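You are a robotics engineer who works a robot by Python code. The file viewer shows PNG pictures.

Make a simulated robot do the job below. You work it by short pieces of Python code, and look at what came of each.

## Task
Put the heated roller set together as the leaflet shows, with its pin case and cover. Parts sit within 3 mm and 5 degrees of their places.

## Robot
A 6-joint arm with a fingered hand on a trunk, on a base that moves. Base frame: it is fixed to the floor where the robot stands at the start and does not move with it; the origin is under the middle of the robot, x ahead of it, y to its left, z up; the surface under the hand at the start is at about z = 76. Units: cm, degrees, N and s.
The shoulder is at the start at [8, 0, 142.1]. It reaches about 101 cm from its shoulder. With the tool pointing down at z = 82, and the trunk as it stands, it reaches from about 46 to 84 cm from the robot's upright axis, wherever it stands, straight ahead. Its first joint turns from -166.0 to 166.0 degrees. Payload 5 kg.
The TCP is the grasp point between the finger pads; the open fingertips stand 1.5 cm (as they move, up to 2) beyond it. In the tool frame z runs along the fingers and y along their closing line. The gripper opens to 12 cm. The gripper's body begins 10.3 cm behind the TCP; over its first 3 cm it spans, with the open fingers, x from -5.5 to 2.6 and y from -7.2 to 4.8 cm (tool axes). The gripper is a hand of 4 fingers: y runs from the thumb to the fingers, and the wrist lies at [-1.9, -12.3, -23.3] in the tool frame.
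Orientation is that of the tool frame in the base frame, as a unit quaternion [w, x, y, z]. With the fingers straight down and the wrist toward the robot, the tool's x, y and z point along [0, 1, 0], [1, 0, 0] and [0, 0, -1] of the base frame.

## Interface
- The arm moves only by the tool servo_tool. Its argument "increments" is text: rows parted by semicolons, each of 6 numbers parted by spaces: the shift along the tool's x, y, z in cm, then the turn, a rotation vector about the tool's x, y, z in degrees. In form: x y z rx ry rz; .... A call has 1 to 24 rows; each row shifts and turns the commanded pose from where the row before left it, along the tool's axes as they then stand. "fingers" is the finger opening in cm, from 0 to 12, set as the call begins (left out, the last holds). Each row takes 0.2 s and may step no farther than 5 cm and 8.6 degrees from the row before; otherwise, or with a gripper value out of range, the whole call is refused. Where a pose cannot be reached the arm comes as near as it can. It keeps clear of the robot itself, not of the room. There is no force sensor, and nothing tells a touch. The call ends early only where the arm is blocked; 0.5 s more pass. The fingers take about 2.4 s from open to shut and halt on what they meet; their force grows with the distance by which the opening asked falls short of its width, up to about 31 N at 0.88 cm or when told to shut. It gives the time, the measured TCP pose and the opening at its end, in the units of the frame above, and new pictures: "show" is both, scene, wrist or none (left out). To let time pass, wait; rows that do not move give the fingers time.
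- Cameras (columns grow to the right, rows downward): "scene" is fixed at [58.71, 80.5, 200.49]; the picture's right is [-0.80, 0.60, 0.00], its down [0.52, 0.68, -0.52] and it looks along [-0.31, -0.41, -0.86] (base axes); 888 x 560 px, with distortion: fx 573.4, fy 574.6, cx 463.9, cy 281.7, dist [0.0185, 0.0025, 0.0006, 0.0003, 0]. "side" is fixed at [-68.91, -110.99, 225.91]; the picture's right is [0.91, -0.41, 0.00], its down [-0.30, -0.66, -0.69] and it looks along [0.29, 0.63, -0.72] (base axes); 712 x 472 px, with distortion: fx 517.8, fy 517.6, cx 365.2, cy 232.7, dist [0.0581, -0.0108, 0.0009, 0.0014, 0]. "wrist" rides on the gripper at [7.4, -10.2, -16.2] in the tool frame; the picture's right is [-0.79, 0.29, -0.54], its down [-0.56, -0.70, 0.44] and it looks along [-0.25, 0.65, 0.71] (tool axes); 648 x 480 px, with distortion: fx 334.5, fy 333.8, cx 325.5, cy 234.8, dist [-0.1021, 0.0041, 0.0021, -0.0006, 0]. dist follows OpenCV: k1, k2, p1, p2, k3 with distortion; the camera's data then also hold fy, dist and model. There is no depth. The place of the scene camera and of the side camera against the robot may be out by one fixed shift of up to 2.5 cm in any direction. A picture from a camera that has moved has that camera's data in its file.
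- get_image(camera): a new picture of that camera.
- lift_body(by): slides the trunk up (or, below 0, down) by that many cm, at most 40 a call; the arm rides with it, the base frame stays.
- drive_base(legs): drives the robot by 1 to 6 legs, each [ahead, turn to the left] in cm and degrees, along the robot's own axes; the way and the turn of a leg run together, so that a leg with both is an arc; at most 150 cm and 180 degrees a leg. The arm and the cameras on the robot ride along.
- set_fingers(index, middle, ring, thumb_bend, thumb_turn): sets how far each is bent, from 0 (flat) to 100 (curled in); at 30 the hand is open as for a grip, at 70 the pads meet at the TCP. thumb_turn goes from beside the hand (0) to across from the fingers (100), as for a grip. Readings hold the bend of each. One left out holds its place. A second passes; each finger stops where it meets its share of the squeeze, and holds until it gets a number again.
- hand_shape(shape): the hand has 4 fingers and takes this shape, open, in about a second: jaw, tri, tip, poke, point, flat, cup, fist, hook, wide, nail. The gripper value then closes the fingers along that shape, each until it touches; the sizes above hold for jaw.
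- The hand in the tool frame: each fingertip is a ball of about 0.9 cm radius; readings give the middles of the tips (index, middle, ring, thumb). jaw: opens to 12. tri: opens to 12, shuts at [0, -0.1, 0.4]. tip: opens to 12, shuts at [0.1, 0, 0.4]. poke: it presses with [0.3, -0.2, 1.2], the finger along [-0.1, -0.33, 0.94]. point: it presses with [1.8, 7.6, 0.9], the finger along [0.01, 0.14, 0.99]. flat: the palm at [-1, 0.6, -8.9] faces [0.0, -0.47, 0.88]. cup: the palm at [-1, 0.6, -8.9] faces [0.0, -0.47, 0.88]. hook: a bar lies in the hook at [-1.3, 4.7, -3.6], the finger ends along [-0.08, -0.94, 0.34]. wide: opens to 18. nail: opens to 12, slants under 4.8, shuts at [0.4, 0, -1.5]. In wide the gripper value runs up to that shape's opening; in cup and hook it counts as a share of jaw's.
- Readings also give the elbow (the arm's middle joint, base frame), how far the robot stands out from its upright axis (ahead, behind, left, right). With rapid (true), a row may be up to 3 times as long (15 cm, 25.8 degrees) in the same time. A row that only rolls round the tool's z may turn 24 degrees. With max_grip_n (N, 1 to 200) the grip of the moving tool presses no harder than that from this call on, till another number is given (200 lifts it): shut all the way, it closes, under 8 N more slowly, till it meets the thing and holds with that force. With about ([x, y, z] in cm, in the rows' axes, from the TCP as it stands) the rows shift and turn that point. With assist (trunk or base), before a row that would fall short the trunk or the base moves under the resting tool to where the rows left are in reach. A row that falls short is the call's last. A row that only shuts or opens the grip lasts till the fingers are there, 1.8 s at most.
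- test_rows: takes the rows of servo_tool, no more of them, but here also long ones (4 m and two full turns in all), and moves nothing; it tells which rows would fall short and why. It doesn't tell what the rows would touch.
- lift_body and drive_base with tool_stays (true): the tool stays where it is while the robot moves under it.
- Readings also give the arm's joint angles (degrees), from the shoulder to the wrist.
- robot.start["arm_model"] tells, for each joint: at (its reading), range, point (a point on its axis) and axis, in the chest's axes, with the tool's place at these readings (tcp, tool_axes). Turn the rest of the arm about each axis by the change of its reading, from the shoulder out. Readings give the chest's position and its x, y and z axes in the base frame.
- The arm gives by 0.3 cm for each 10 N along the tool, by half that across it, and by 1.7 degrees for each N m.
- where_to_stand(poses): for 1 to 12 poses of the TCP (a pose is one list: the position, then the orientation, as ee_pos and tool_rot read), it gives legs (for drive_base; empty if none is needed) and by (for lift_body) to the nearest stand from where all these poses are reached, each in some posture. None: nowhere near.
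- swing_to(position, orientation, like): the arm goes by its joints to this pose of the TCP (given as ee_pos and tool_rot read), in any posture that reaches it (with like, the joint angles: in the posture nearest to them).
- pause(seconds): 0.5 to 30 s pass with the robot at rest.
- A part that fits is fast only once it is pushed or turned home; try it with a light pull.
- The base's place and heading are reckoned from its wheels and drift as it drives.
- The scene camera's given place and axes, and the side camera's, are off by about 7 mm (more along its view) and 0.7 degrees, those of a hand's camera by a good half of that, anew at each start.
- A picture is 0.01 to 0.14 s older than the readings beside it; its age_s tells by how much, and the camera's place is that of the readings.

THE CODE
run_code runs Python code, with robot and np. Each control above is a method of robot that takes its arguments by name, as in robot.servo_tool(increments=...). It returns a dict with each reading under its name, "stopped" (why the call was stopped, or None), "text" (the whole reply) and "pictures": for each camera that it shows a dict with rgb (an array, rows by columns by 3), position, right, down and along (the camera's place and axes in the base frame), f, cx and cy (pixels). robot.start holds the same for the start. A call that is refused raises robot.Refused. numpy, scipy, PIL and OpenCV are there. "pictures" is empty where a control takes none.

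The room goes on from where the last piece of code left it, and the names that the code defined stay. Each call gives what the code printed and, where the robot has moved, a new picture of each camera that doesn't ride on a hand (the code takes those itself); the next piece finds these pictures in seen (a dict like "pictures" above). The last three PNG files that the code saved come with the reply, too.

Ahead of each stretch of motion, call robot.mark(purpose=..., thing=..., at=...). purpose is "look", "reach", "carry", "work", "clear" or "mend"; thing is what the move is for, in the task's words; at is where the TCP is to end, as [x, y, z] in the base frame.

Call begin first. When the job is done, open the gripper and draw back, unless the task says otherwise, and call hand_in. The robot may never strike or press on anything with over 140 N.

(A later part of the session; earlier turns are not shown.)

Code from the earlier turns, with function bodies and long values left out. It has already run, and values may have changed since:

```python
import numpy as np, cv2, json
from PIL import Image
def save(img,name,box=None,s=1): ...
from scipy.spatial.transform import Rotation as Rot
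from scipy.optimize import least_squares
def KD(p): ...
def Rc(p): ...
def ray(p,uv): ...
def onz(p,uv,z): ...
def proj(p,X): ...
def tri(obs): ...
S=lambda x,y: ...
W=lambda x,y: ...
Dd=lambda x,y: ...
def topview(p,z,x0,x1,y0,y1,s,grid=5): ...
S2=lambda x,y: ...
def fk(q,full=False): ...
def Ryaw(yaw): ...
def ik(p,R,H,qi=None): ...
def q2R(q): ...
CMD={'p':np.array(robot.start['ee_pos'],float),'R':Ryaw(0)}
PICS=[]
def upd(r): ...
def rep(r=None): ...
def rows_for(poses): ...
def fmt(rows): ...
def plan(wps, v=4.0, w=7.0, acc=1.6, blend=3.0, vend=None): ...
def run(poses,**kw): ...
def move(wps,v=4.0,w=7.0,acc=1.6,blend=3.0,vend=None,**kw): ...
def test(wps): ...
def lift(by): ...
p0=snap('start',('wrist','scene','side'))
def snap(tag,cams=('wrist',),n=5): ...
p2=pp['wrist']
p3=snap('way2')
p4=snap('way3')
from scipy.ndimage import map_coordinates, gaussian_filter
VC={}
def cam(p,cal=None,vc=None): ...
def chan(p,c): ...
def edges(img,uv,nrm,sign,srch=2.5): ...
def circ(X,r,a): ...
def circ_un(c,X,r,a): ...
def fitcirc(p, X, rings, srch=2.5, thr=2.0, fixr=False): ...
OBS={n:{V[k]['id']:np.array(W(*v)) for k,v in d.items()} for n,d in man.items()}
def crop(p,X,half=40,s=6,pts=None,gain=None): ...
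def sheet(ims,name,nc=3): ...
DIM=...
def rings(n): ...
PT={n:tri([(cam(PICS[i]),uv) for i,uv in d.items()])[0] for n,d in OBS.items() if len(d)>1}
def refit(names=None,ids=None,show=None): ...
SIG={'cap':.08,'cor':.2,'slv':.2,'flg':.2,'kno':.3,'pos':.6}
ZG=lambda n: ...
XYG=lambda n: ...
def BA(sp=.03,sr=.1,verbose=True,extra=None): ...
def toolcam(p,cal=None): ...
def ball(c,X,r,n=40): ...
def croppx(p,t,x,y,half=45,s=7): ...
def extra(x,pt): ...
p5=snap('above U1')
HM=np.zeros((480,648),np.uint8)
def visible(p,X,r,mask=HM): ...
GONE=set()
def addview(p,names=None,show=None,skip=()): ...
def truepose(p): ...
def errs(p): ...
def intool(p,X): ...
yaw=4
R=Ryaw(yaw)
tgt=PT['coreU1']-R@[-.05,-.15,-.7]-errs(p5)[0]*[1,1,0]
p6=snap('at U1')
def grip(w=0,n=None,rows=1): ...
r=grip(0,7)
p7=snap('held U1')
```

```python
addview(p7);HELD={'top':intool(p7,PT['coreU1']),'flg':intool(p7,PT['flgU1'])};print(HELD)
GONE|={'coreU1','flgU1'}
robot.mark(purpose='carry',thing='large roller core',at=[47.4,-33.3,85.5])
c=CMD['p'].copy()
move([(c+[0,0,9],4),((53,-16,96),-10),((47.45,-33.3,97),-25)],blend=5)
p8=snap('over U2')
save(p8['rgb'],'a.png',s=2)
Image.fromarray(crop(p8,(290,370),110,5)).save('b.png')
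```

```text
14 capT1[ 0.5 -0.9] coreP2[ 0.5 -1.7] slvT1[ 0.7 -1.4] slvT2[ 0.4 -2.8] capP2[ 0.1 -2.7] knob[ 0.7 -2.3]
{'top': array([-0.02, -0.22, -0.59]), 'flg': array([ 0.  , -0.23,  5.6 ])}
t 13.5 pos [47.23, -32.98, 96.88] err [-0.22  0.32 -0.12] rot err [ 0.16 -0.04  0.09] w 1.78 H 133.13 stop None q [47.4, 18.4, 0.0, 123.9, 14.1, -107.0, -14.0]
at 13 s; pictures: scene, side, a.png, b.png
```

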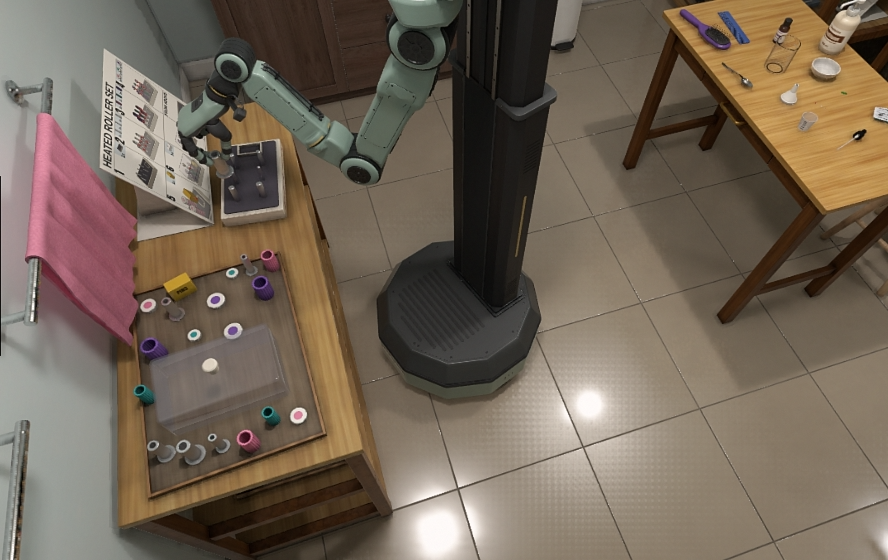

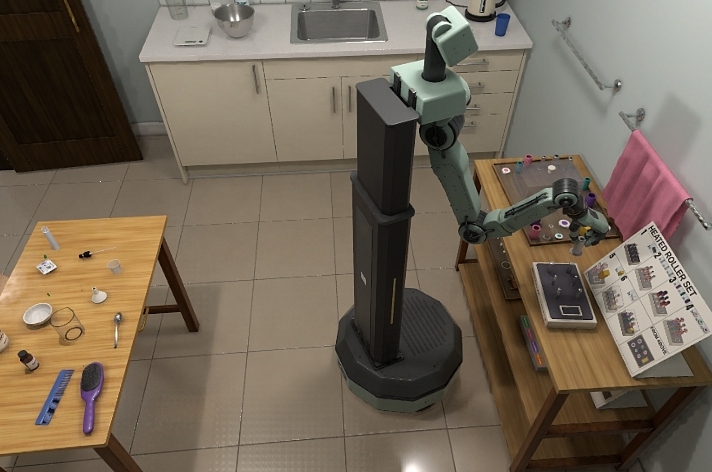

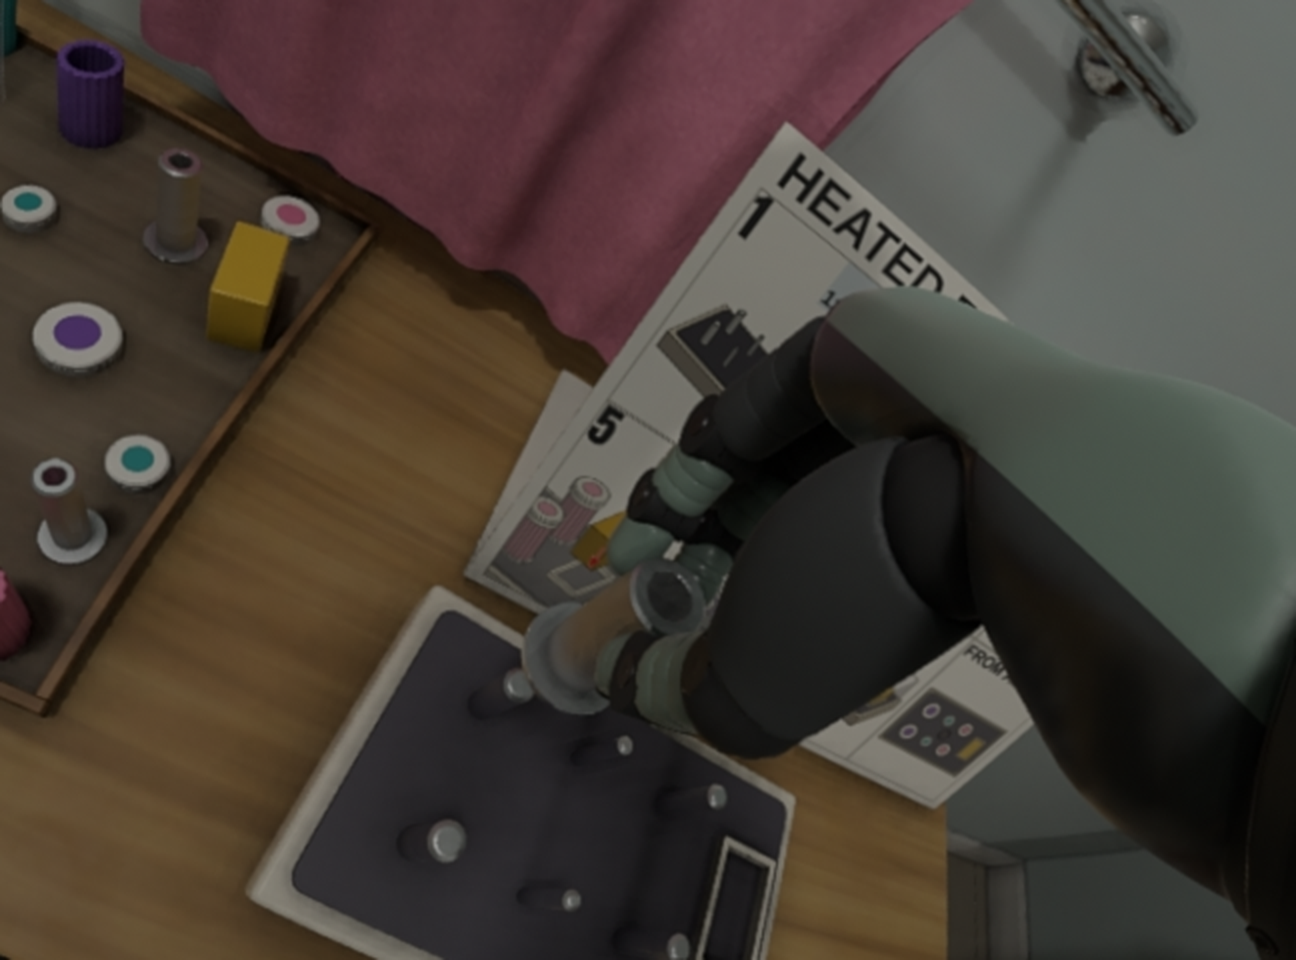

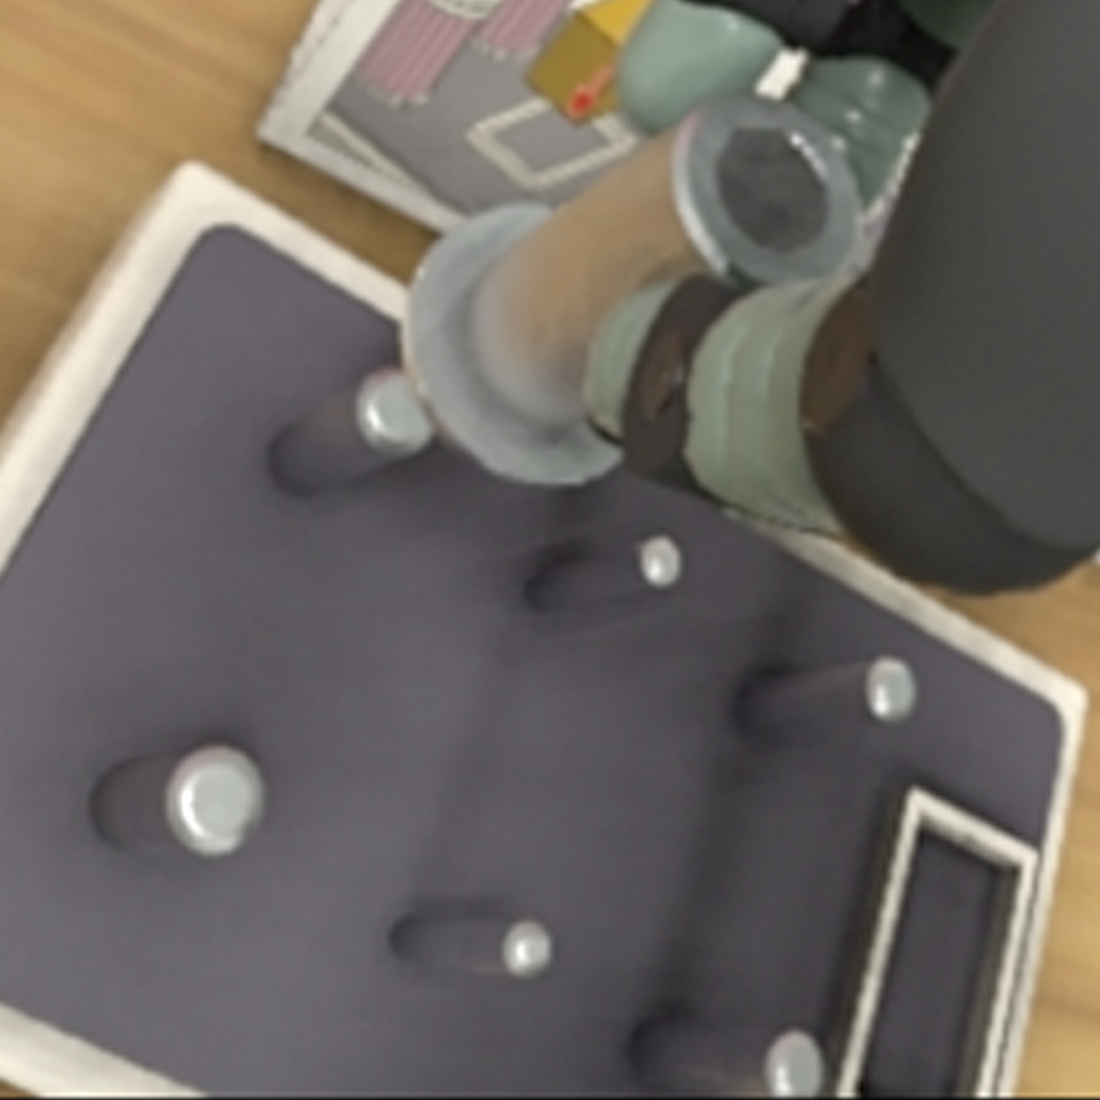

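```python
addview(p8);addview(p8,['flgT1','flgP1'])
for n,uv in dict(postU1=(446,841),postU2=(518,686),postT1=(571,900),postT2=(625,745),postP2=(716,797),postP1=(678,946)).items():
    OBS.setdefault(n,{})[p8['id']]=np.array(W(*uv))
PT['postP1']=onz(cam(p8),OBS['postP1'][p8['id']],85.3)[0]
_chan=chan
def chan(p,c):
    if c=='log':
        o=PICS[p['id']]
        if 'ch_log' not in o: o['ch_log']=40*np.log(np.maximum(o['f32'].mean(2),8))
        return o['ch_log']
    return _chan(p,c)
DIM.update(postU=[.74],postP=[.57],postT=[.40])
_rings=rings
def rings(n):
    if n.startswith('post'): return [(DIM[n[:-1]][0],-1,'log',None)]
    return _rings(n)
ims=[]
for n in [k for k in OBS if k.startswith('post')]:
    for i in OBS[n]:
        p=PICS[i];X=onz(cam(p),OBS[n][i],PT[n][2])[0];f=fitcirc(p,X,rings(n),srch=2,fixr=True)
        print(n,i,f['r'],round(f['rms'],2),f['uv']-OBS[n][i]);OBS[n][i]=f['uv']
        ims.append(crop(p,f['X'],14,8,[f['E'],proj(cam(p),circ(f['X'],f['r'][0],np.linspace(0,6.28,20)))]))
sheet(ims,'a.png',5)
SIG['pos']=.35
s=BA(.07,.1,True,extra)
for n in PT:
    if n[:4]=='post': print(n,PT[n])
print(errs(p8),errs(p7))
C8=lambda x,y:(290-110+x/5,370-110+y/5)
print(onz(cam(p8),[C8(215,215),C8(1065,710),W(287,885)],80.0),onz(cam(p8),[C8(918,790),C8(1037,850),C8(925,820),C8(1015,868)],80.8))
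```

```text
15 capU1[0.2 0.5] capT1[0.2 0.5] capT2[0.2 0.8] capP1[0.1 0.6] coreT1[-0.1  0.2] slvU2[0.  0.8]
15 flgT1[0.  0.3] flgP1[0.4 0.5]
postU1 0 [0.74] 0.11 [0.78 0.43]
postU1 5 [0.76] 0.14 [ 0.06 -0.02]
postU1 15 [0.76] 0.14 [ 0.15 -0.54]
postU2 0 [0.74] 0.25 [-0.73 -0.07]
postU2 8 [0.74] 0.22 [-0.17  0.11]
postU2 15 [0.74] 0.31 [ 0.47 -0.27]
postT1 0 [0.4] 0.11 [ 0.07 -0.56]
postT1 5 [0.4] 0.21 [-0.13  0.05]
postT1 15 [0.4] 0.19 [ 0.01 -0.08]
postT2 0 [0.4] 0.17 [-0.78  1.11]
postT2 5 [0.4] 0.3 [ 1.02 -1.17]
postT2 15 [0.42] 0.19 [-0.19 -0.07]
postP2 0 [0.57] 0.16 [-0.03 -0.02]
postP2 5 [0.57] 0.27 [-0.21  0.1 ]
postP2 15 [0.57] 0.19 [ 0.27 -0.51]
postP1 15 [0.57] 0.19 [0.18 0.52]
cost 32.49746424439144 172 wrist [-0.19  0.02 -0.45 -0.11 -0.01  0.13] +- [0.06 0.06 0.19 0.08 0.07 0.08] scene [ 0. -0. -0.  0. -0.  0.]
{'cap': (np.float64(77.845), np.float64(0.18)), 'cor': (np.float64(83.262), np.float64(0.17)), 'flg': (np.float64(77.068), np.float64(0.18)), 'kno': (np.float64(88.045), np.float64(0.17)), 'pos': (np.float64(85.301), np.float64(0.18)), 'slv': (np.float64(82.271), np.float64(0.17))}
0 [-0.02  0.03  0.01  0.01 -0.01  0.02] capU1[-0.  0.] capU2[ 0. -0.] capT1[0. 0.] capT2[-0. -0.] capP1[ 0. -0.] coreU1[0.1 0.2] coreT1[0.  0.1] coreP1[ 0. -0.] slvU1[-0.  0.] slvU2[-0.1 -0. ] slvP1[-0.1 -0. ] slvT1[0.1 0.2] postU1[-0.2 -0.2] postU2[-0.1 -0.1] postT1[0.2 0.2] postT2[ 0.1 -0. ] postP2[0. 0.] flgT1[-0.  0.] flgP1[-0.2 -0.1]
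5 [ 0.05  0.03  0.01 -0.06 -0.02 -0.03] capU1[ 0. -0.] capU2[0. 0.] capT1[0. 0.] capT2[-0.  0.] capP1[ 0. -0.] coreT1[-0.1  0.1] coreP1[ 0.2 -0.3] slvU1[-0.  -0.1] slvU2[-0.  0.] slvP1[-0.1 -0. ] slvT1[0. 0.] postU1[0.1 0.1] postT1[-0.1 -0.1] postT2[-0.1 -0.1] postP2[ 0.  -0.1] flgT1[ 0.1 -0. ] flgP1[-0.   0.3]
8 [ 0.04  0.06  0.04  0.08 -0.   -0.04] capU1[ 0. -0.] capU2[ 0. -0.] capT1[-0.  0.] capT2[-0. -0.] capP1[-0.  0.] coreU1[-0.1  0.1] coreT1[-0.2 -0.3] coreP1[ 0.2 -0.2] coreT2[-0.2 -0.1] coreU2[ 0. -0.] coreP2[-0.1  0.1] slvU1[ 0.  -0.2] slvU2[ 0.1 -0. ] slvP1[0.1 0. ] slvT1[-0.   0.1] knob[0.1 0. ] postU2[-0.1  0.1] flgU1[-0. -0.] flgT1[-0.1  0. ] flgP1[0.1 0.1]
9 [-0.04 -0.01  0.04 -0.04  0.07 -0.  ] capU2[-0.  0.] capT1[-0. -0.] capT2[0. 0.] coreU1[-0.1 -0. ] coreT1[-0.  -0.1] coreT2[-0. -0.] coreU2[-0.1  0.1] coreP2[-0.  -0.1] slvU1[-0.   0.2] slvT1[0.  0.1] slvP2[0. 0.] slvT2[0. 0.] capP2[ 0. -0.] knob[-0.  -0.1] flgU1[ 0. -0.] flgT1[0.4 0.1] flgT2[0.  0.1] flgU2[ 0. -0.]
12 [ 0.05  0.03  0.11 -0.03 -0.11 -0.09] capT1[0. 0.] coreT2[0.2 0. ] coreP2[-0.1 -0.1] slvT1[-0.1 -0.2] slvP2[-0. -0.] slvT2[-0.1 -0.1] capP2[0. 0.] knob[-0.2  0.2] flgU1[-0.1 -0. ]
13 [-0.04 -0.07 -0.11 -0.04  0.05  0.07] capT1[-0.  0.] coreP2[0.  0.1] slvT1[-0.1 -0.1] slvT2[0. 0.] capP2[-0.  0.] knob[ 0.  -0.1] flgU1[ 0.2 -0.1]
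14 [-0.04 -0.07 -0.11 -0.06  0.03  0.05] capT1[-0. -0.] coreP2[0.1 0. ] slvT1[-0.  0.] slvT2[-0.  0.] capP2[-0.  0.] knob[ 0.1 -0.1]
15 [ 0.01 -0.01  0.    0.1  -0.07  0.03] capU1[0. 0.] capT1[-0. -0.] capT2[ 0. -0.] capP1[-0. -0.] coreT1[0.1 0.1] slvU2[0.1 0. ] postU1[0.2 0. ] postU2[ 0.2 -0.1] postT1[-0.2 -0. ] postT2[-0.   0.2] postP2[-0.1  0.1] flgT1[0.1 0.1] flgP1[-0.2  0.1] postP1[-0.  0.]
postU1 [ 41.15 -30.38  85.3 ]
postU2 [ 47.26 -33.33  85.3 ]
postT1 [ 38.63 -35.59  85.3 ]
postT2 [ 44.76 -38.55  85.3 ]
postP2 [ 42.34 -43.59  85.3 ]
postP1 [ 36.22 -40.67  85.3 ]
(array([-0.12,  0.29, -0.05]), array([ 0.21, -0.09,  0.11])) (array([0.02, 0.1 , 0.11]), array([-0.25, -0.03, -0.06]))
[[ 52.25 -31.41  80.  ]
 [ 41.84 -53.11  80.  ]
 [ 39.61 -25.37  80.  ]] [[ 40.4  -47.59  80.8 ]
 [ 38.85 -50.88  80.8 ]
 [ 39.78 -47.7   80.8 ]
 [ 38.55 -50.15  80.8 ]]
at 13 s; pictures: a.png
```

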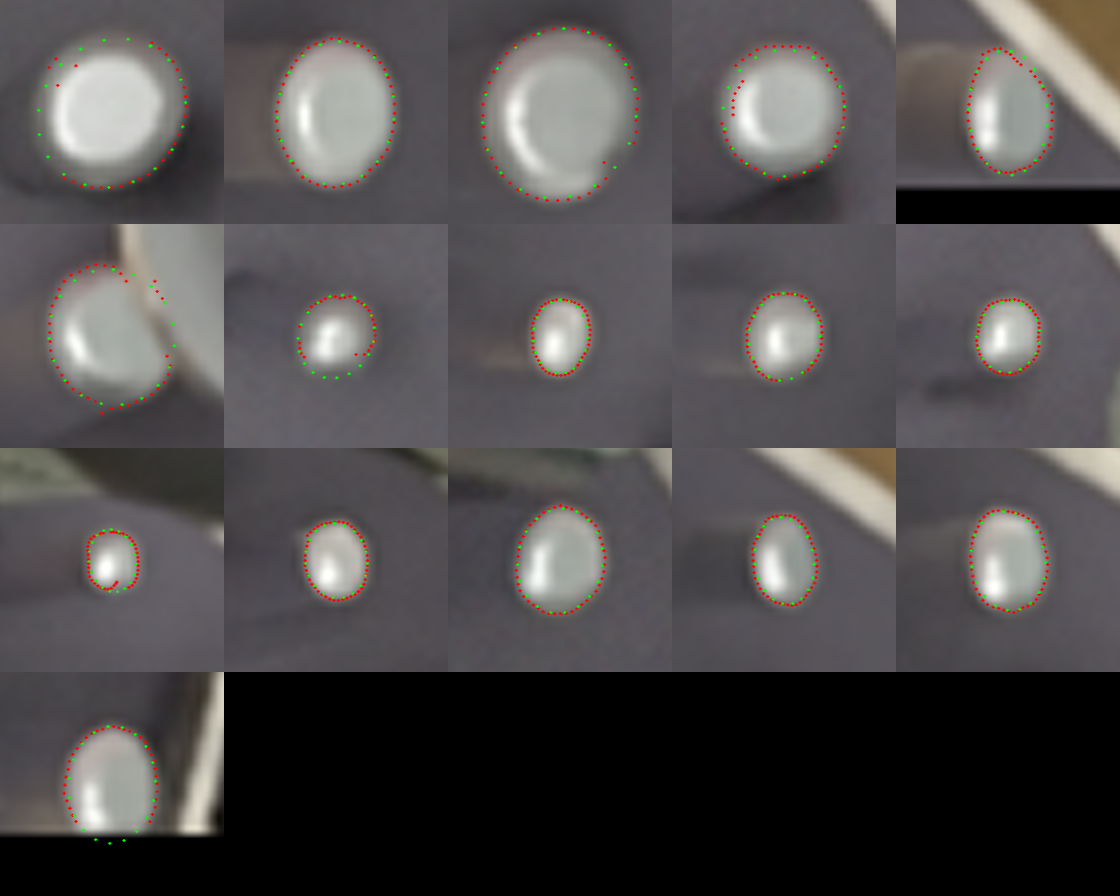

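```python
def fitc(p,c,X,rings,srch=2.5,thr=1.5,fixr=True,its=3):
    X=np.array(X,float);rs=np.array([g[0] for g in rings],float)
    far=np.arctan2(*(X-c['position'])[1::-1])
    for it in range(its):
        D=[]
        for g,r in zip(rings,rs):
            a=np.linspace(0,2*np.pi,48,endpoint=False) if g[3] is None else far+np.radians(g[3][0]+np.linspace(-g[3][1],g[3][1],40))
            uv,n=circ_un(c,X+[0,0,g[4] if len(g)>4 else 0],r,a);E,st=edges(chan(p,g[2]),uv,n,g[1],srch if it==0 else 1.5)
            m=st>thr;D.append((a[m],E[m],n[m],np.sqrt(np.minimum(st[m]/(np.median(st[m]) if m.any() else 1),1.2)),g[4] if len(g)>4 else 0))
        if sum(len(d[0]) for d in D)<12: return None
        def f(x):
            o=[((proj(c,circ([x[0],x[1],X[2]+d[4]],x[2+i],d[0]))-d[1])*d[2]).sum(1)*d[3] for i,d in enumerate(D) if len(d[0])]
            return np.concatenate(o+[(x[2:]-[g[0] for g in rings])*(3000 if fixr else 1)])
        s=least_squares(f,np.r_[X[:2],rs],loss='soft_l1',f_scale=.2);X[:2]=s.x[:2];rs=s.x[2:]
    M=np.vstack([proj(c,circ(X+[0,0,d[4]],r,np.linspace(0,6.28,30))) for r,d in zip(rs,D)])
    return dict(X=X,r=rs,uv=proj(c,X)[0],rms=np.sqrt(np.median(s.fun**2)),n=sum(len(d[0]) for d in D),E=np.vstack([d[1] for d in D]),M=M)
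print(errs(p6),errs(p7))
zt,zf=intool(p6,PT['coreU1'])[2],intool(p6,PT['flgU1'])[2];print(intool(p6,PT['coreU1']),intool(p6,PT['flgU1']))
ims=[]
for p in (p6,p7,p8):
    c=toolcam(p)
    a=fitc(p,c,[0,-.2,zt],[(.80,1,'log',None),(1.30,-1,'log',(180,80),.15)],fixr=False)
    b=fitc(p,c,[0,-.2,zf],[(2.09,-1,'log',(180,100))],fixr=False)
    b2=fitc(p,c,[0,-.2,zf],[(2.09,-1,'log',(180,100))])
    print(a['X'],a['r'],a['rms'],b['X'],b['r'],b['rms'],b2['X'])
    ims.append(crop(p,(310,315),55,5,[np.vstack([a['E'],b['E']]),np.vstack([a['M'],b['M']])]))
sheet(ims,'a.png')
# base frame
Pp=np.array([PT['post'+k][:2] for k in ['U1','U2','T1','T2','P1','P2']])
d=(Pp[1::2]-Pp[0::2]).mean(0);e=(Pp[0]+Pp[1]-Pp[4]-Pp[5])/2
BY=(np.degrees(np.arctan2(d[1],d[0]))*1+2*(np.degrees(np.arctan2(e[1],e[0]))-90))/3;print(BY,np.degrees(np.arctan2(d[1],d[0])))
BR=Rot.from_euler('z',BY,degrees=True).as_matrix();BO=np.r_[Pp[2:4].mean(0),0]
toB=lambda X:(np.array(X)-BO)@BR
frB=lambda X:np.array(X)@BR.T+BO
print(toB(np.c_[Pp,0*Pp[:,0]]))
def topB(p,z,s=30):
    xs=np.arange(10,-10,-1/s);ys=np.arange(13,-18,-1/s);Y,X=np.meshgrid(ys,xs)
    uv=proj(cam(p),frB(np.c_[X.ravel(),Y.ravel(),np.full(X.size,z)])).reshape(*X.shape,2).astype(np.float32)
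    return np.clip(cv2.remap(p['f32'],uv[...,0],uv[...,1],cv2.INTER_CUBIC)*1.8,0,255).astype(np.uint8)
sheet([topB(p,80.1) for p in (p0['wrist'],p2,p8,p3)],'b.png',2)
```

```text
(array([-0.02,  0.09,  0.05]), array([-0.21,  0.08, -0.03])) (array([0.02, 0.1 , 0.11]), array([-0.25, -0.03, -0.06]))
[ 0.06 -0.14 -0.79] [ 0.08 -0.13  5.4 ]
[ 0.06 -0.12 -0.79] [0.79 1.33] 0.13721549834619176 [ 0.08 -0.14  5.4 ] [2.1] 0.11143325878786645 [ 0.09 -0.15  5.4 ]
[ 0.02 -0.18 -0.79] [0.78 1.32] 0.23166605998601644 [ 0.04 -0.18  5.4 ] [2.09] 0.0944631823531534 [ 0.04 -0.18  5.4 ]
[ 0.1  -0.02 -0.79] [0.77 1.32] 0.1922998625346229 [-0.13 -0.18  5.4 ] [2.16] 0.19573136148056344 [-0.13 -0.26  5.4 ]
-25.61578867595154 -25.672075561704236
[[-3.39  5.8   0.  ]
 [ 3.4   5.78  0.  ]
 [-3.4   0.01  0.  ]
 [ 3.4  -0.01  0.  ]
 [-3.38 -5.61  0.  ]
 [ 3.4  -5.6   0.  ]]
at 13 s; pictures: a.png, b.png
```

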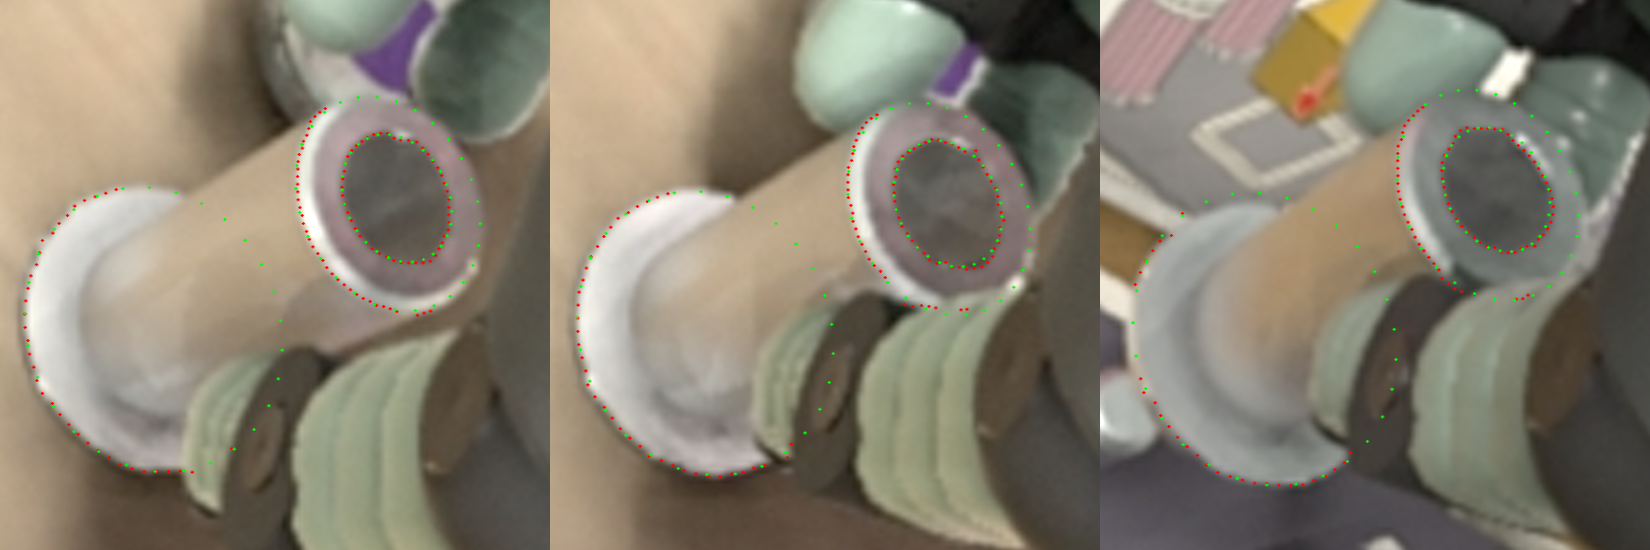

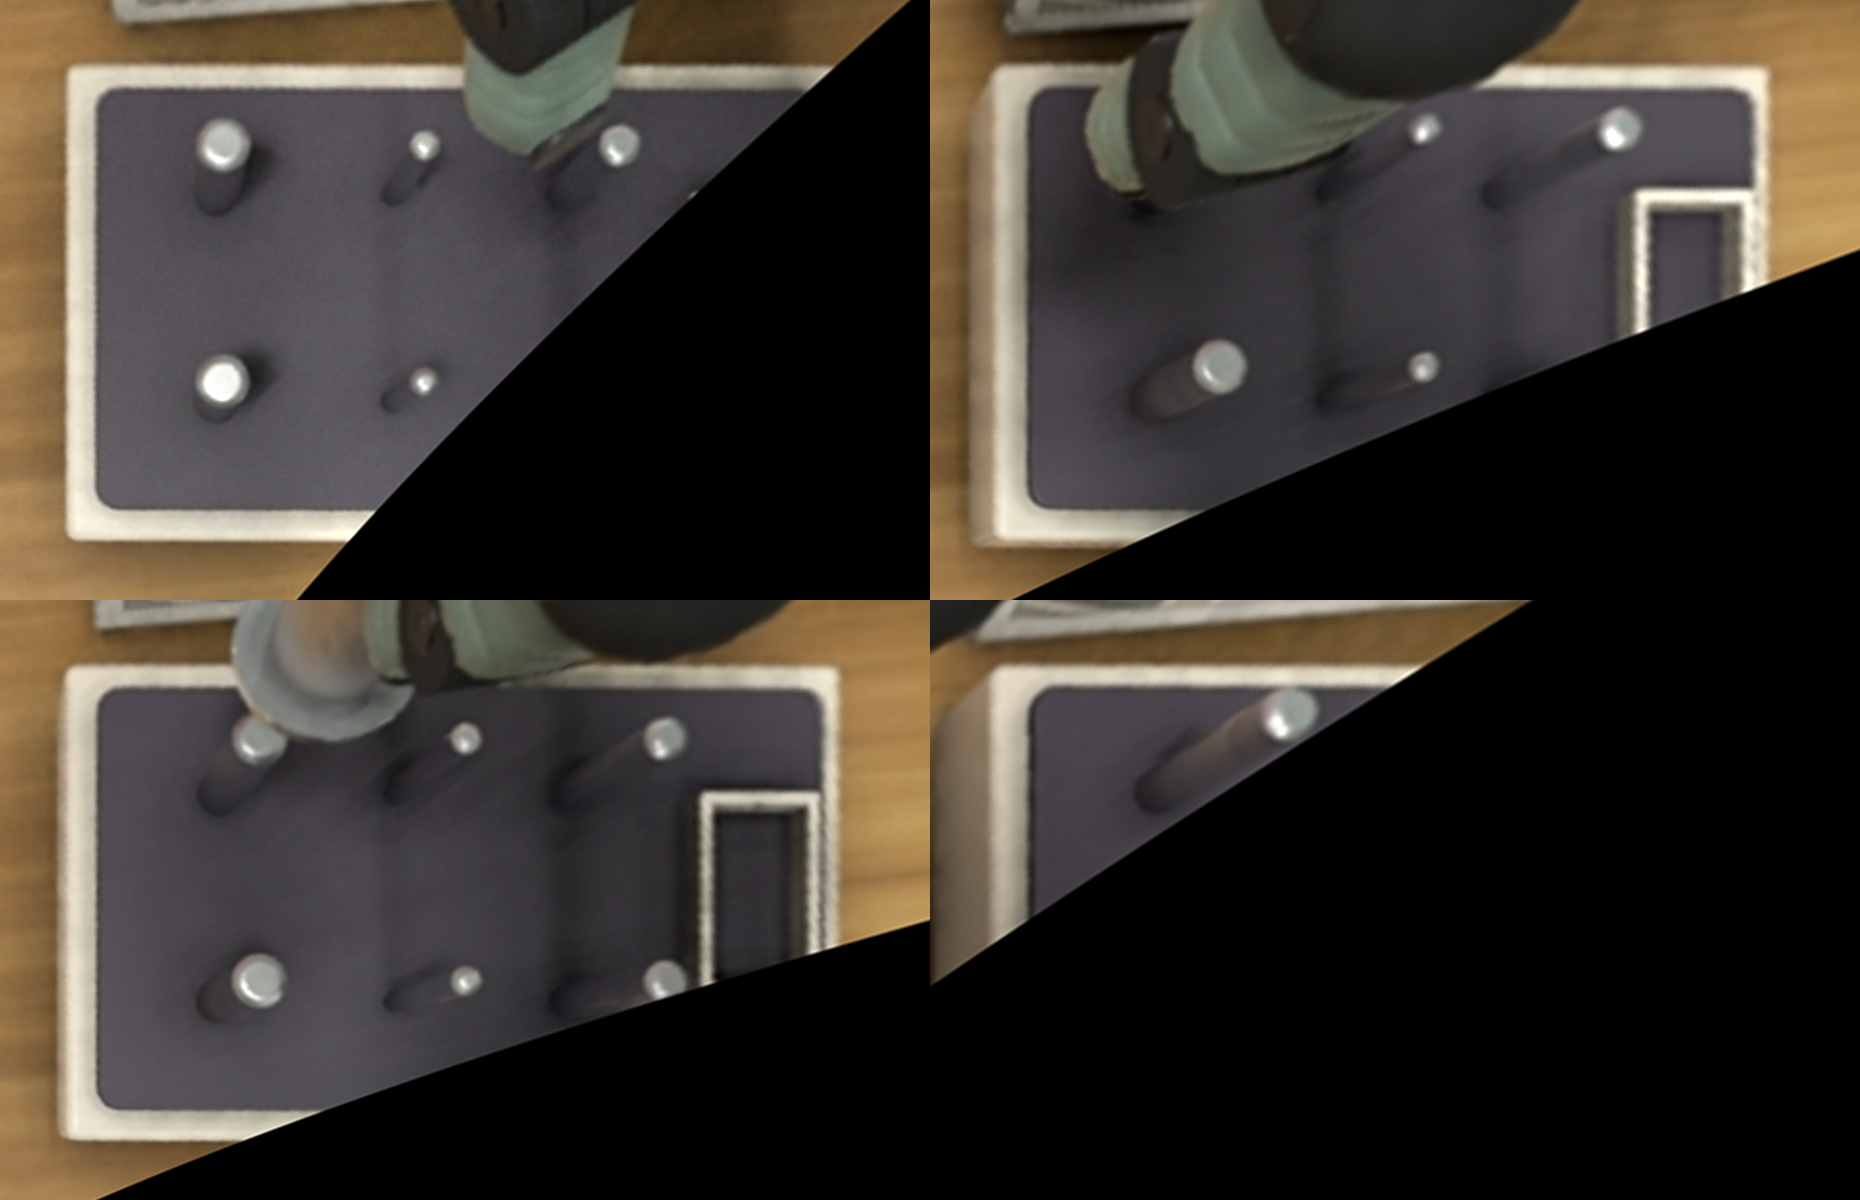

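```python
def edges2(p,ch,uv,nrm,sign,srch):
    if ch!='rgb': return edges(chan(p,ch),uv,nrm,sign,srch)
    o=PICS[p['id']]
    if 'ch_lrgb' not in o: o['ch_lrgb']=40*np.log(np.maximum(o['f32'],8))
    img=o['ch_lrgb'];ts=np.arange(-srch-.5,srch+.51,.125)
    S_=uv[:,None,:]+ts[None,:,None]*nrm[:,None,:]
    x0=max(int(S_[...,0].min())-6,0);y0=max(int(S_[...,1].min())-6,0)
    sub=img[y0:max(int(S_[...,1].max())+7,y0+2),x0:max(int(S_[...,0].max())+7,x0+2)]
    if sub.size<12: return uv,np.zeros(len(uv))
    v=np.stack([map_coordinates(sub[...,k],[S_[...,1]-y0,S_[...,0]-x0],order=3,mode='nearest') for k in range(3)],-1)
    d=v[:,8:]-v[:,:-8];m=d.mean(-1,keepdims=True);g=np.sqrt(m[...,0]**2+4*((d-m)**2).mean(-1));t=ts[4:-4]
    k=g.argmax(1);i=np.arange(len(k));st=g[i,k];ok=(k>0)&(k<len(t)-1);kk=np.clip(k,1,len(t)-2)
    den=g[i,kk-1]-2*g[i,kk]+g[i,kk+1];off=np.where(den<0,.5*(g[i,kk-1]-g[i,kk+1])/np.where(den<0,den,-1),0)
    E=uv+(t[kk]+off*.125)[:,None]*nrm
    ok&=(E[:,0]>1)&(E[:,1]>1)&(E[:,0]<img.shape[1]-2)&(E[:,1]<img.shape[0]-2)
    return E,np.where(ok,st,0)
def meas(p,c,curves,srch,mask=None,thr=1.2):
    D=[]
    for (X,Xo,sign,ch,w) in curves:
        uv=proj(c,X);t=np.gradient(uv,axis=0);n=np.c_[t[:,1],-t[:,0]];n/=np.linalg.norm(n,axis=1,keepdims=True)+1e-9
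        n*=np.sign(((proj(c,Xo)-uv)*n).sum(1)+1e-12)[:,None]
        h,wd=p['rgb'].shape[:2]
        ins=(uv[:,0]>3)&(uv[:,1]>3)&(uv[:,0]<wd-4)&(uv[:,1]<h-4)&(((X-c['position'])@c['along'])>3)
        cc=(X-c['position'])@Rc(c);ins&=(cc[:,0]**2+cc[:,1]**2)<2.2*cc[:,2]**2
        if mask is not None: ins&=mask[np.clip(uv[:,1],0,h-1).astype(int),np.clip(uv[:,0],0,wd-1).astype(int)]==0
        E=uv.copy();st=np.zeros(len(uv))
        if ins.any(): E[ins],st[ins]=edges2(p,ch,uv[ins],n[ins],sign,srch)
        m=st>thr
        D.append((m,E[m],n[m],w*np.sqrt(np.minimum(st[m]/(np.median(st[m]) if m.any() else 1),1.0))))
    return D
def eres(c,curves,D):
    o=[((proj(c,cv[0][d[0]])-d[1])*d[2]).sum(1)*d[3] for cv,d in zip(curves,D) if d[0].any()]
    return np.concatenate(o) if o else np.zeros(0)
def fitmodel(p,c,fn,x0,prior,srch=(4,2.5,1.5,1.2),mask=None,xp=None):
    x=np.array(x0,float);xp=x.copy() if xp is None else np.array(xp,float)
    for s_ in srch:
        D=meas(p,c,fn(x),s_,mask)
        s=least_squares(lambda y:np.r_[eres(c,fn(y),D),(y-xp)/prior*.3],x,loss='cauchy',f_scale=.15*s_+.1);x=s.x
    return dict(x=x,rms=np.sqrt(np.median(s.fun**2)),n=[int(d[0].sum()) for d in D],E=np.vstack([d[1] for d in D]),M=np.vstack([proj(c,cv[0][::2]) for cv in fn(x)]))
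def axbasis(A,B,c):
    u=(B-A)/np.linalg.norm(B-A);e=c['position']-(A+B)/2;e-=u*(e@u);e/=np.linalg.norm(e);return u,e,np.cross(u,e)
def arc(C,r,e,f,a0,a1,n,sign,ch,w=1):
    a=np.radians(np.linspace(a0,a1,n));d=np.outer(np.cos(a),e)+np.outer(np.sin(a),f)
    return (C+r*d,C+(r+.1)*d,sign,ch,w)
def sil(A,B,r,c,side,t0,t1,n,sign,ch,w=1):
    u,e,f=axbasis(A,B,c);v=c['position']-A;dist=np.linalg.norm(v-u*(v@u));al=np.arccos(r/dist)*side
    d=np.cos(al)*e+np.sin(al)*f;X=A+np.outer(np.linspace(t0,t1,n),B-A)+r*d
    return (X,X+.1*d,sign,ch,w)
CORE={'U':(.79,1.32,2.09),'P':(.61,1.06,1.77),'T':(.44,.80,1.45)}
def core_fn(c,k,zt,L=6.19):
    rb,ro,rf=CORE[k]
    def fn(x):
        A=np.r_[x[:2],zt+x[4]];B=np.r_[x[2:4],zt+L+x[4]];u,e,f=axbasis(A,B,c)
        return [arc(A,rb,e,f,0,352,45,1,'log'),arc(A+.15*u,ro,e,f,-80,80,30,-1,'log',.8),arc(B,rf,e,f,-125,125,70,0,'rgb'),sil(A,B,ro,c,1,.08,.6,20,0,'rgb',.6),sil(A,B,ro,c,-1,.08,.6,20,0,'rgb',.6)]
    return fn
def thumbmask(p):
    c=toolcam(p);t=p['tips'][3];m=np.zeros((480,648),np.uint8)
    d=proj(c,t)[0]-proj(c,[.02,-2.44,.44])[0]
    poly=np.array([(295,332),(299,323),(307,316),(319,312),(327,315),(341,313),(353,310),(357,296),(366,275),(400,235),(648,235),(648,400),(380,392),(340,368),(305,356),(296,345)],float)
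    poly[[0,1,2,3,4,5,6,13,14,15]]+=d
    cv2.fillPoly(m,[poly.astype(np.int32)],1);return m
def showfit(p,f,ctr=(310,315),half=55,s=6): return crop(p,ctr,half,s,[f['E'],f['M']])
ims=[]
for p in (p6,p7,p8):
    c=toolcam(p);f=fitmodel(p,c,core_fn(c,'U',-.79),[0,-.15,0,-.15,0],np.array([1,1,1,1,.01]),mask=thumbmask(p));print(f['x'],f['rms'],f['n']);ims.append(showfit(p,f))
sheet(ims,'a.png')
# plate edges
PL=np.array([7.05,-7.0,9.77,-14.4,80.1])
def plate_curves(x):
    o=[]
    for a,b,d in [((x[0],x[2]-1.2),(x[0],x[3]+1.2),(1,0)),((x[1],x[2]-1.2),(x[1],x[3]+1.2),(-1,0)),((x[0]-1.2,x[2]),(x[1]+1.2,x[2]),(0,1)),((x[0]-1.2,x[3]),(4,x[3]),(0,-1)),((-4,x[3]),(x[1]+1.2,x[3]),(0,-1))]:
        n=max(int(np.linalg.norm(np.array(a)-b)*2),5) if False else {(1,0):44,(-1,0):44,(0,1):26,(0,-1):5}[d]
        X=np.c_[np.linspace(a,b,n),np.full(n,x[4])];o.append((frB(X),frB(X+[.1*d[0],.1*d[1],0]),1,'L',1))
    return o
HM2=HM.copy();cv2.circle(HM2,(290,328),36,1,-1)
vs=[p0['wrist'],p2,p3,p8]
for it in range(3):
    Ds=[meas(p,cam(p),plate_curves(PL),2.5,HM2,6) for p in vs]
    s=least_squares(lambda x:np.concatenate([eres(cam(p),plate_curves(x),D) for p,D in zip(vs,Ds)]),PL,loss='cauchy',f_scale=.3);PL=s.x
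print(PL,np.sqrt(np.median(s.fun**2)))
for p,D in zip(vs,Ds): print([(int(d[0].sum()),round(float(np.median(eres(cam(p),[cv],[d]))),2)) for cv,d in zip(plate_curves(PL),D) if d[0].any()])
```

```text
[ 0.07 -0.12  0.1  -0.15 -0.  ] 0.15963633548438064 [45, 27, 54, 20, 0]
[ 0.02 -0.17  0.04 -0.18 -0.  ] 0.18508047807198832 [44, 16, 61, 19, 0]
[ 0.09 -0.01 -0.06 -0.32 -0.  ] 0.18021920992745794 [36, 14, 58, 14, 0]
[  7.05  -7.01   9.83 -14.34  80.23] 0.11047144480468062
[(34, 0.14), (16, 0.03), (26, -0.04)]
[(13, 0.11), (8, -0.0), (21, 0.02), (5, -0.14)]
[(20, -0.3), (14, -0.11)]
[(6, -0.16), (12, -0.06), (26, 0.06), (5, 0.03)]
at 13 s; pictures: a.png
```

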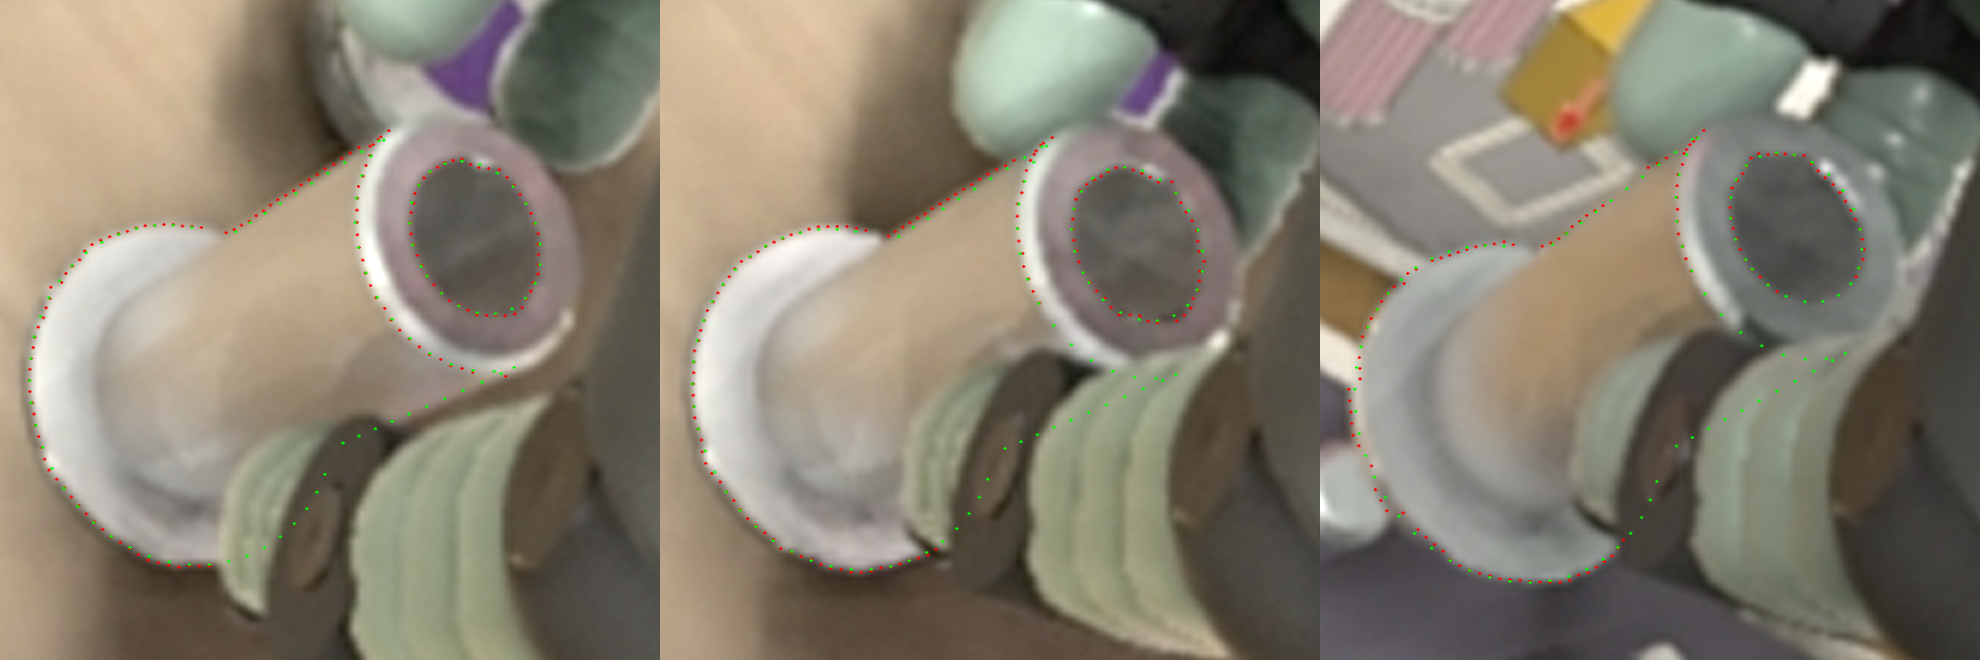

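```python
COVERED=set()
def locate(p,mask=None,skip=(),plate=True,verbose=True,show=None):
    mask=HM2 if mask is None else mask
    i=p['id'];VC[i]=np.zeros(6);pts=[]
    for it,srch in enumerate((4,2,1.5)):
        c=cam(p)
        if it<2:
            pts=[]
            for n in PT:
                if n in GONE or n in skip or n[:3] in('flg',) or n in COVERED: continue
                rg=rings(n)
                if not visible(p,PT[n],rg[0][0],mask): continue
                f=fitc(p,c,PT[n],rg,srch=srch if n[:3]!='pos' else 2.5,its=2)
                if f and f['rms']<(.15 if n[:3]=='cap' else .3) and f['n']>30 and np.linalg.norm(f['uv']-proj(c,PT[n])[0])<srch+1: pts.append((n,f['uv']))
        cv=plate_curves(PL) if plate else [];D=meas(p,c,cv,srch,mask,6)
        def f(v):
            c=cam(p,vc=v);o=[eres(c,cv,D)/.5]
            if pts: o.append(((proj(c,[PT[n] for n,u in pts])-[u for n,u in pts])/np.array([max(SIG[n[:3]],.12) for n,u in pts])[:,None]).ravel())
            return np.concatenate(o+[v/([.08]*3+[.1]*3)])
        s=least_squares(f,VC[i],loss='soft_l1',f_scale=1.0);VC[i]=s.x
    c=cam(p);sd=np.sqrt(np.diag(np.linalg.inv(s.jac.T@s.jac)))
    e=eres(c,cv,D)
    if verbose: print('view',i,'vc',VC[i],'sd',sd[:3],'plate n',len(e),'rms %.2f'%(np.sqrt(np.median(e**2)) if len(e) else 0),' '.join('%s%s'%(n,np.round(proj(c,PT[n])[0]-u,1)) for n,u in pts));print('  true-cmd',*errs(p))
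    return pts
def align(A,B,yaw,target,frac=1.0):
    # tool pose that puts tool-frame point B at target with the axis A->B pointing straight down
    u=(B-A)/np.linalg.norm(B-A);w=np.cross(u,[0,0,1.]);R=Ryaw(yaw)@Rot.from_rotvec(w*frac).as_matrix()
    return np.array(target)-R@B,R
def comp(p,pos,R,k=1.0):
    e,a=errs(p);return pos-k*e,Rot.from_rotvec(-k*np.radians(a)).as_matrix()@R
locate(p8)
x=f['x'];A=np.r_[x[:2],-.79];Bf=np.r_[x[2:4],5.4];B=Bf+(Bf-A)*.27/6.19
pos,R=comp(p8,*align(A,B,-25,np.r_[PT['postU2'][:2],86.0]))
print(pos)
move([(pos,R)],v=2.5,acc=1.0)
p9=snap('pre U2');COVERED.add('postU2');locate(p9)
c=toolcam(p9);f=fitmodel(p9,c,core_fn(c,'U',-.79),x,np.array([1,1,1,1,.01]),mask=thumbmask(p9));print(f['x'],f['rms'],f['n'])
x=f['x'];A=np.r_[x[:2],-.79];Bf=np.r_[x[2:4],5.4];B=Bf+(Bf-A)*.27/6.19
a,Rr=truepose(p9);print('top',a+Rr@A-PT['postU2'],'bottom',a+Rr@B-PT['postU2'])
sheet([showfit(p9,f),crop(p9,(290,360),110,3)],'a.png',2)
```

```text
view 15 vc [ 0.01 -0.    0.    0.08 -0.08  0.02] sd [0.02 0.02 0.02] plate n 49 rms 0.07 capU1[0. 0.] capT1[-0. -0.] capT2[ 0. -0.] capP1[-0. -0.] coreT1[0.1 0.1] slvU2[-0.  0.] postU1[0.4 0.2] postT1[-0.1 -0. ]
  true-cmd [-0.12  0.3  -0.05] [ 0.2  -0.09  0.11]
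[ 47.4  -33.71  91.73]
t 14.7 pos [47.49, -33.62, 91.78] err [0.09 0.09 0.05] rot err [ 0.19 -0.02 -0.05] w 1.79 H 133.13 stop None q [49.1, 12.1, 0.0, 120.7, 16.1, -95.7, -16.4]
view 16 vc [-0.    0.07 -0.05  0.03 -0.04  0.02] sd [0.01 0.01 0.02] plate n 45 rms 0.10 capU1[-0.  0.] capT1[ 0.1 -0. ] capP1[-0. -0.] postT1[-0.1 -0. ]
  true-cmd [-0.06  0.19  0.06] [ 0.22 -0.01 -0.03]
[ 0.11 -0.04  0.02 -0.37  0.  ] 0.19515924998339484 [43, 16, 58, 19, 0]
top [ 0.05 -0.08  7.27] bottom [ 0.05 -0.01  0.8 ]
at 15 s; pictures: scene, side, a.png
```

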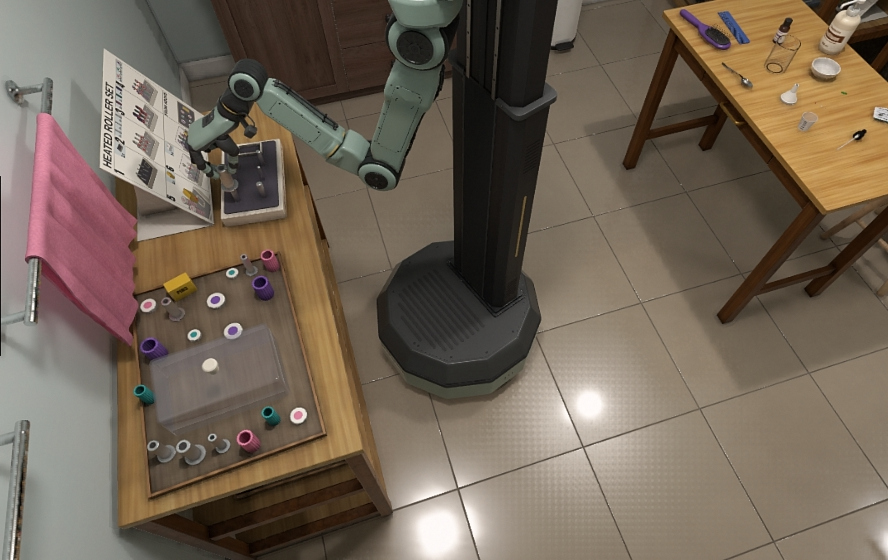

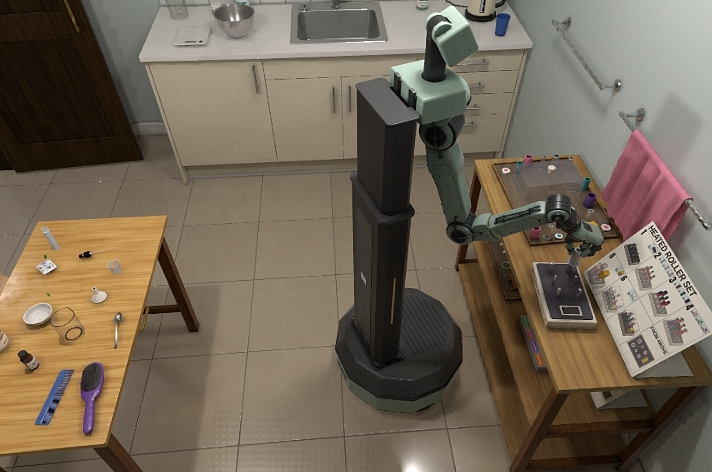

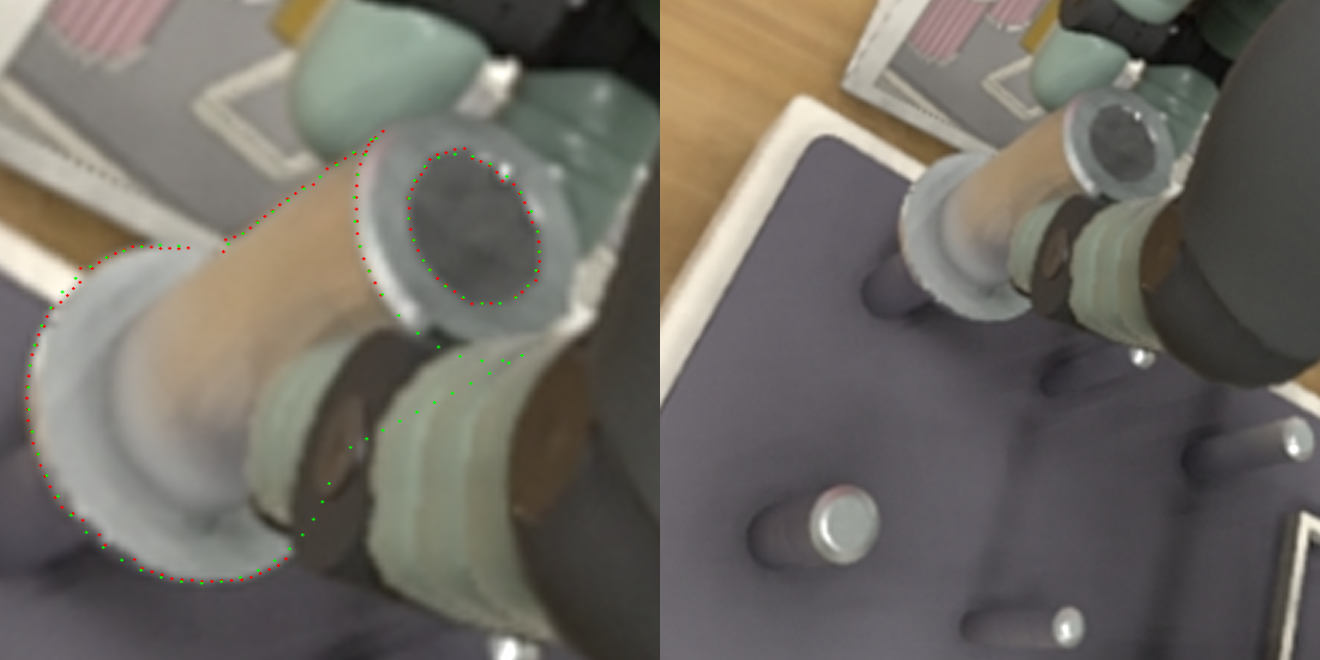

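```python
def down(dz,dxy=(0,0),v=1.0,acc=.6,**kw): return move([(CMD['p']+np.r_[dxy,-dz],CMD['R'])],v=v,acc=acc,**kw)
def heldcore(p,k,zt,x,target=None,prior_dz=.01):
    c=toolcam(p);f=fitmodel(p,c,core_fn(c,k,zt),x,np.array([1,1,1,1,prior_dz]),mask=thumbmask(p),xp=np.r_[x[:4],0])
    x=f['x'];A=np.r_[x[:2],zt+x[4]];Bf=np.r_[x[2:4],zt+x[4]+6.19];B=Bf+(Bf-A)*.27/6.19
    f['A'],f['B']=A,B;a,Rr=truepose(p);f['wA'],f['wB']=a+Rr@A,a+Rr@B
    print('held',x,'rms %.2f'%f['rms'],f['n'],*(['top',f['wA']-np.r_[target[:2],0],'bottom',f['wB']-np.r_[target[:2],0]] if target is not None else []))
    return f
down(2.0,(-.03,0))
pa=snap('in U2');locate(pa);f=heldcore(pa,'U',-.79,x,PT['postU2'])
sheet([showfit(pa,f),crop(pa,(290,360),110,3)],'a.png',2)
```

```text
t 15.9 pos [47.43, -33.58, 89.76] err [0.06 0.13 0.03] rot err [ 0.19 -0.02 -0.05] w 1.79 H 133.13 stop None q [49.0, 10.4, 0.0, 119.0, 16.0, -92.4, -17.3]
view 17 vc [ 0.07  0.05  0.08  0.02 -0.12  0.03] sd [0.01 0.01 0.02] plate n 46 rms 0.07 capU1[ 0.1 -0. ] capT1[0. 0.] capP1[-0. -0.] postT1[-0. -0.] postP2[ 0.1 -0.2]
  true-cmd [0.01 0.27 0.01] [ 0.26 -0.06  0.01]
held [ 0.1  -0.01  0.07 -0.54 -0.  ] rms 0.19 [45, 16, 58, 19, 0] top [ 0.11 -0.02 90.53] bottom [-0.05  0.2  84.05]
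at 16 s; pictures: scene, side, a.png
```

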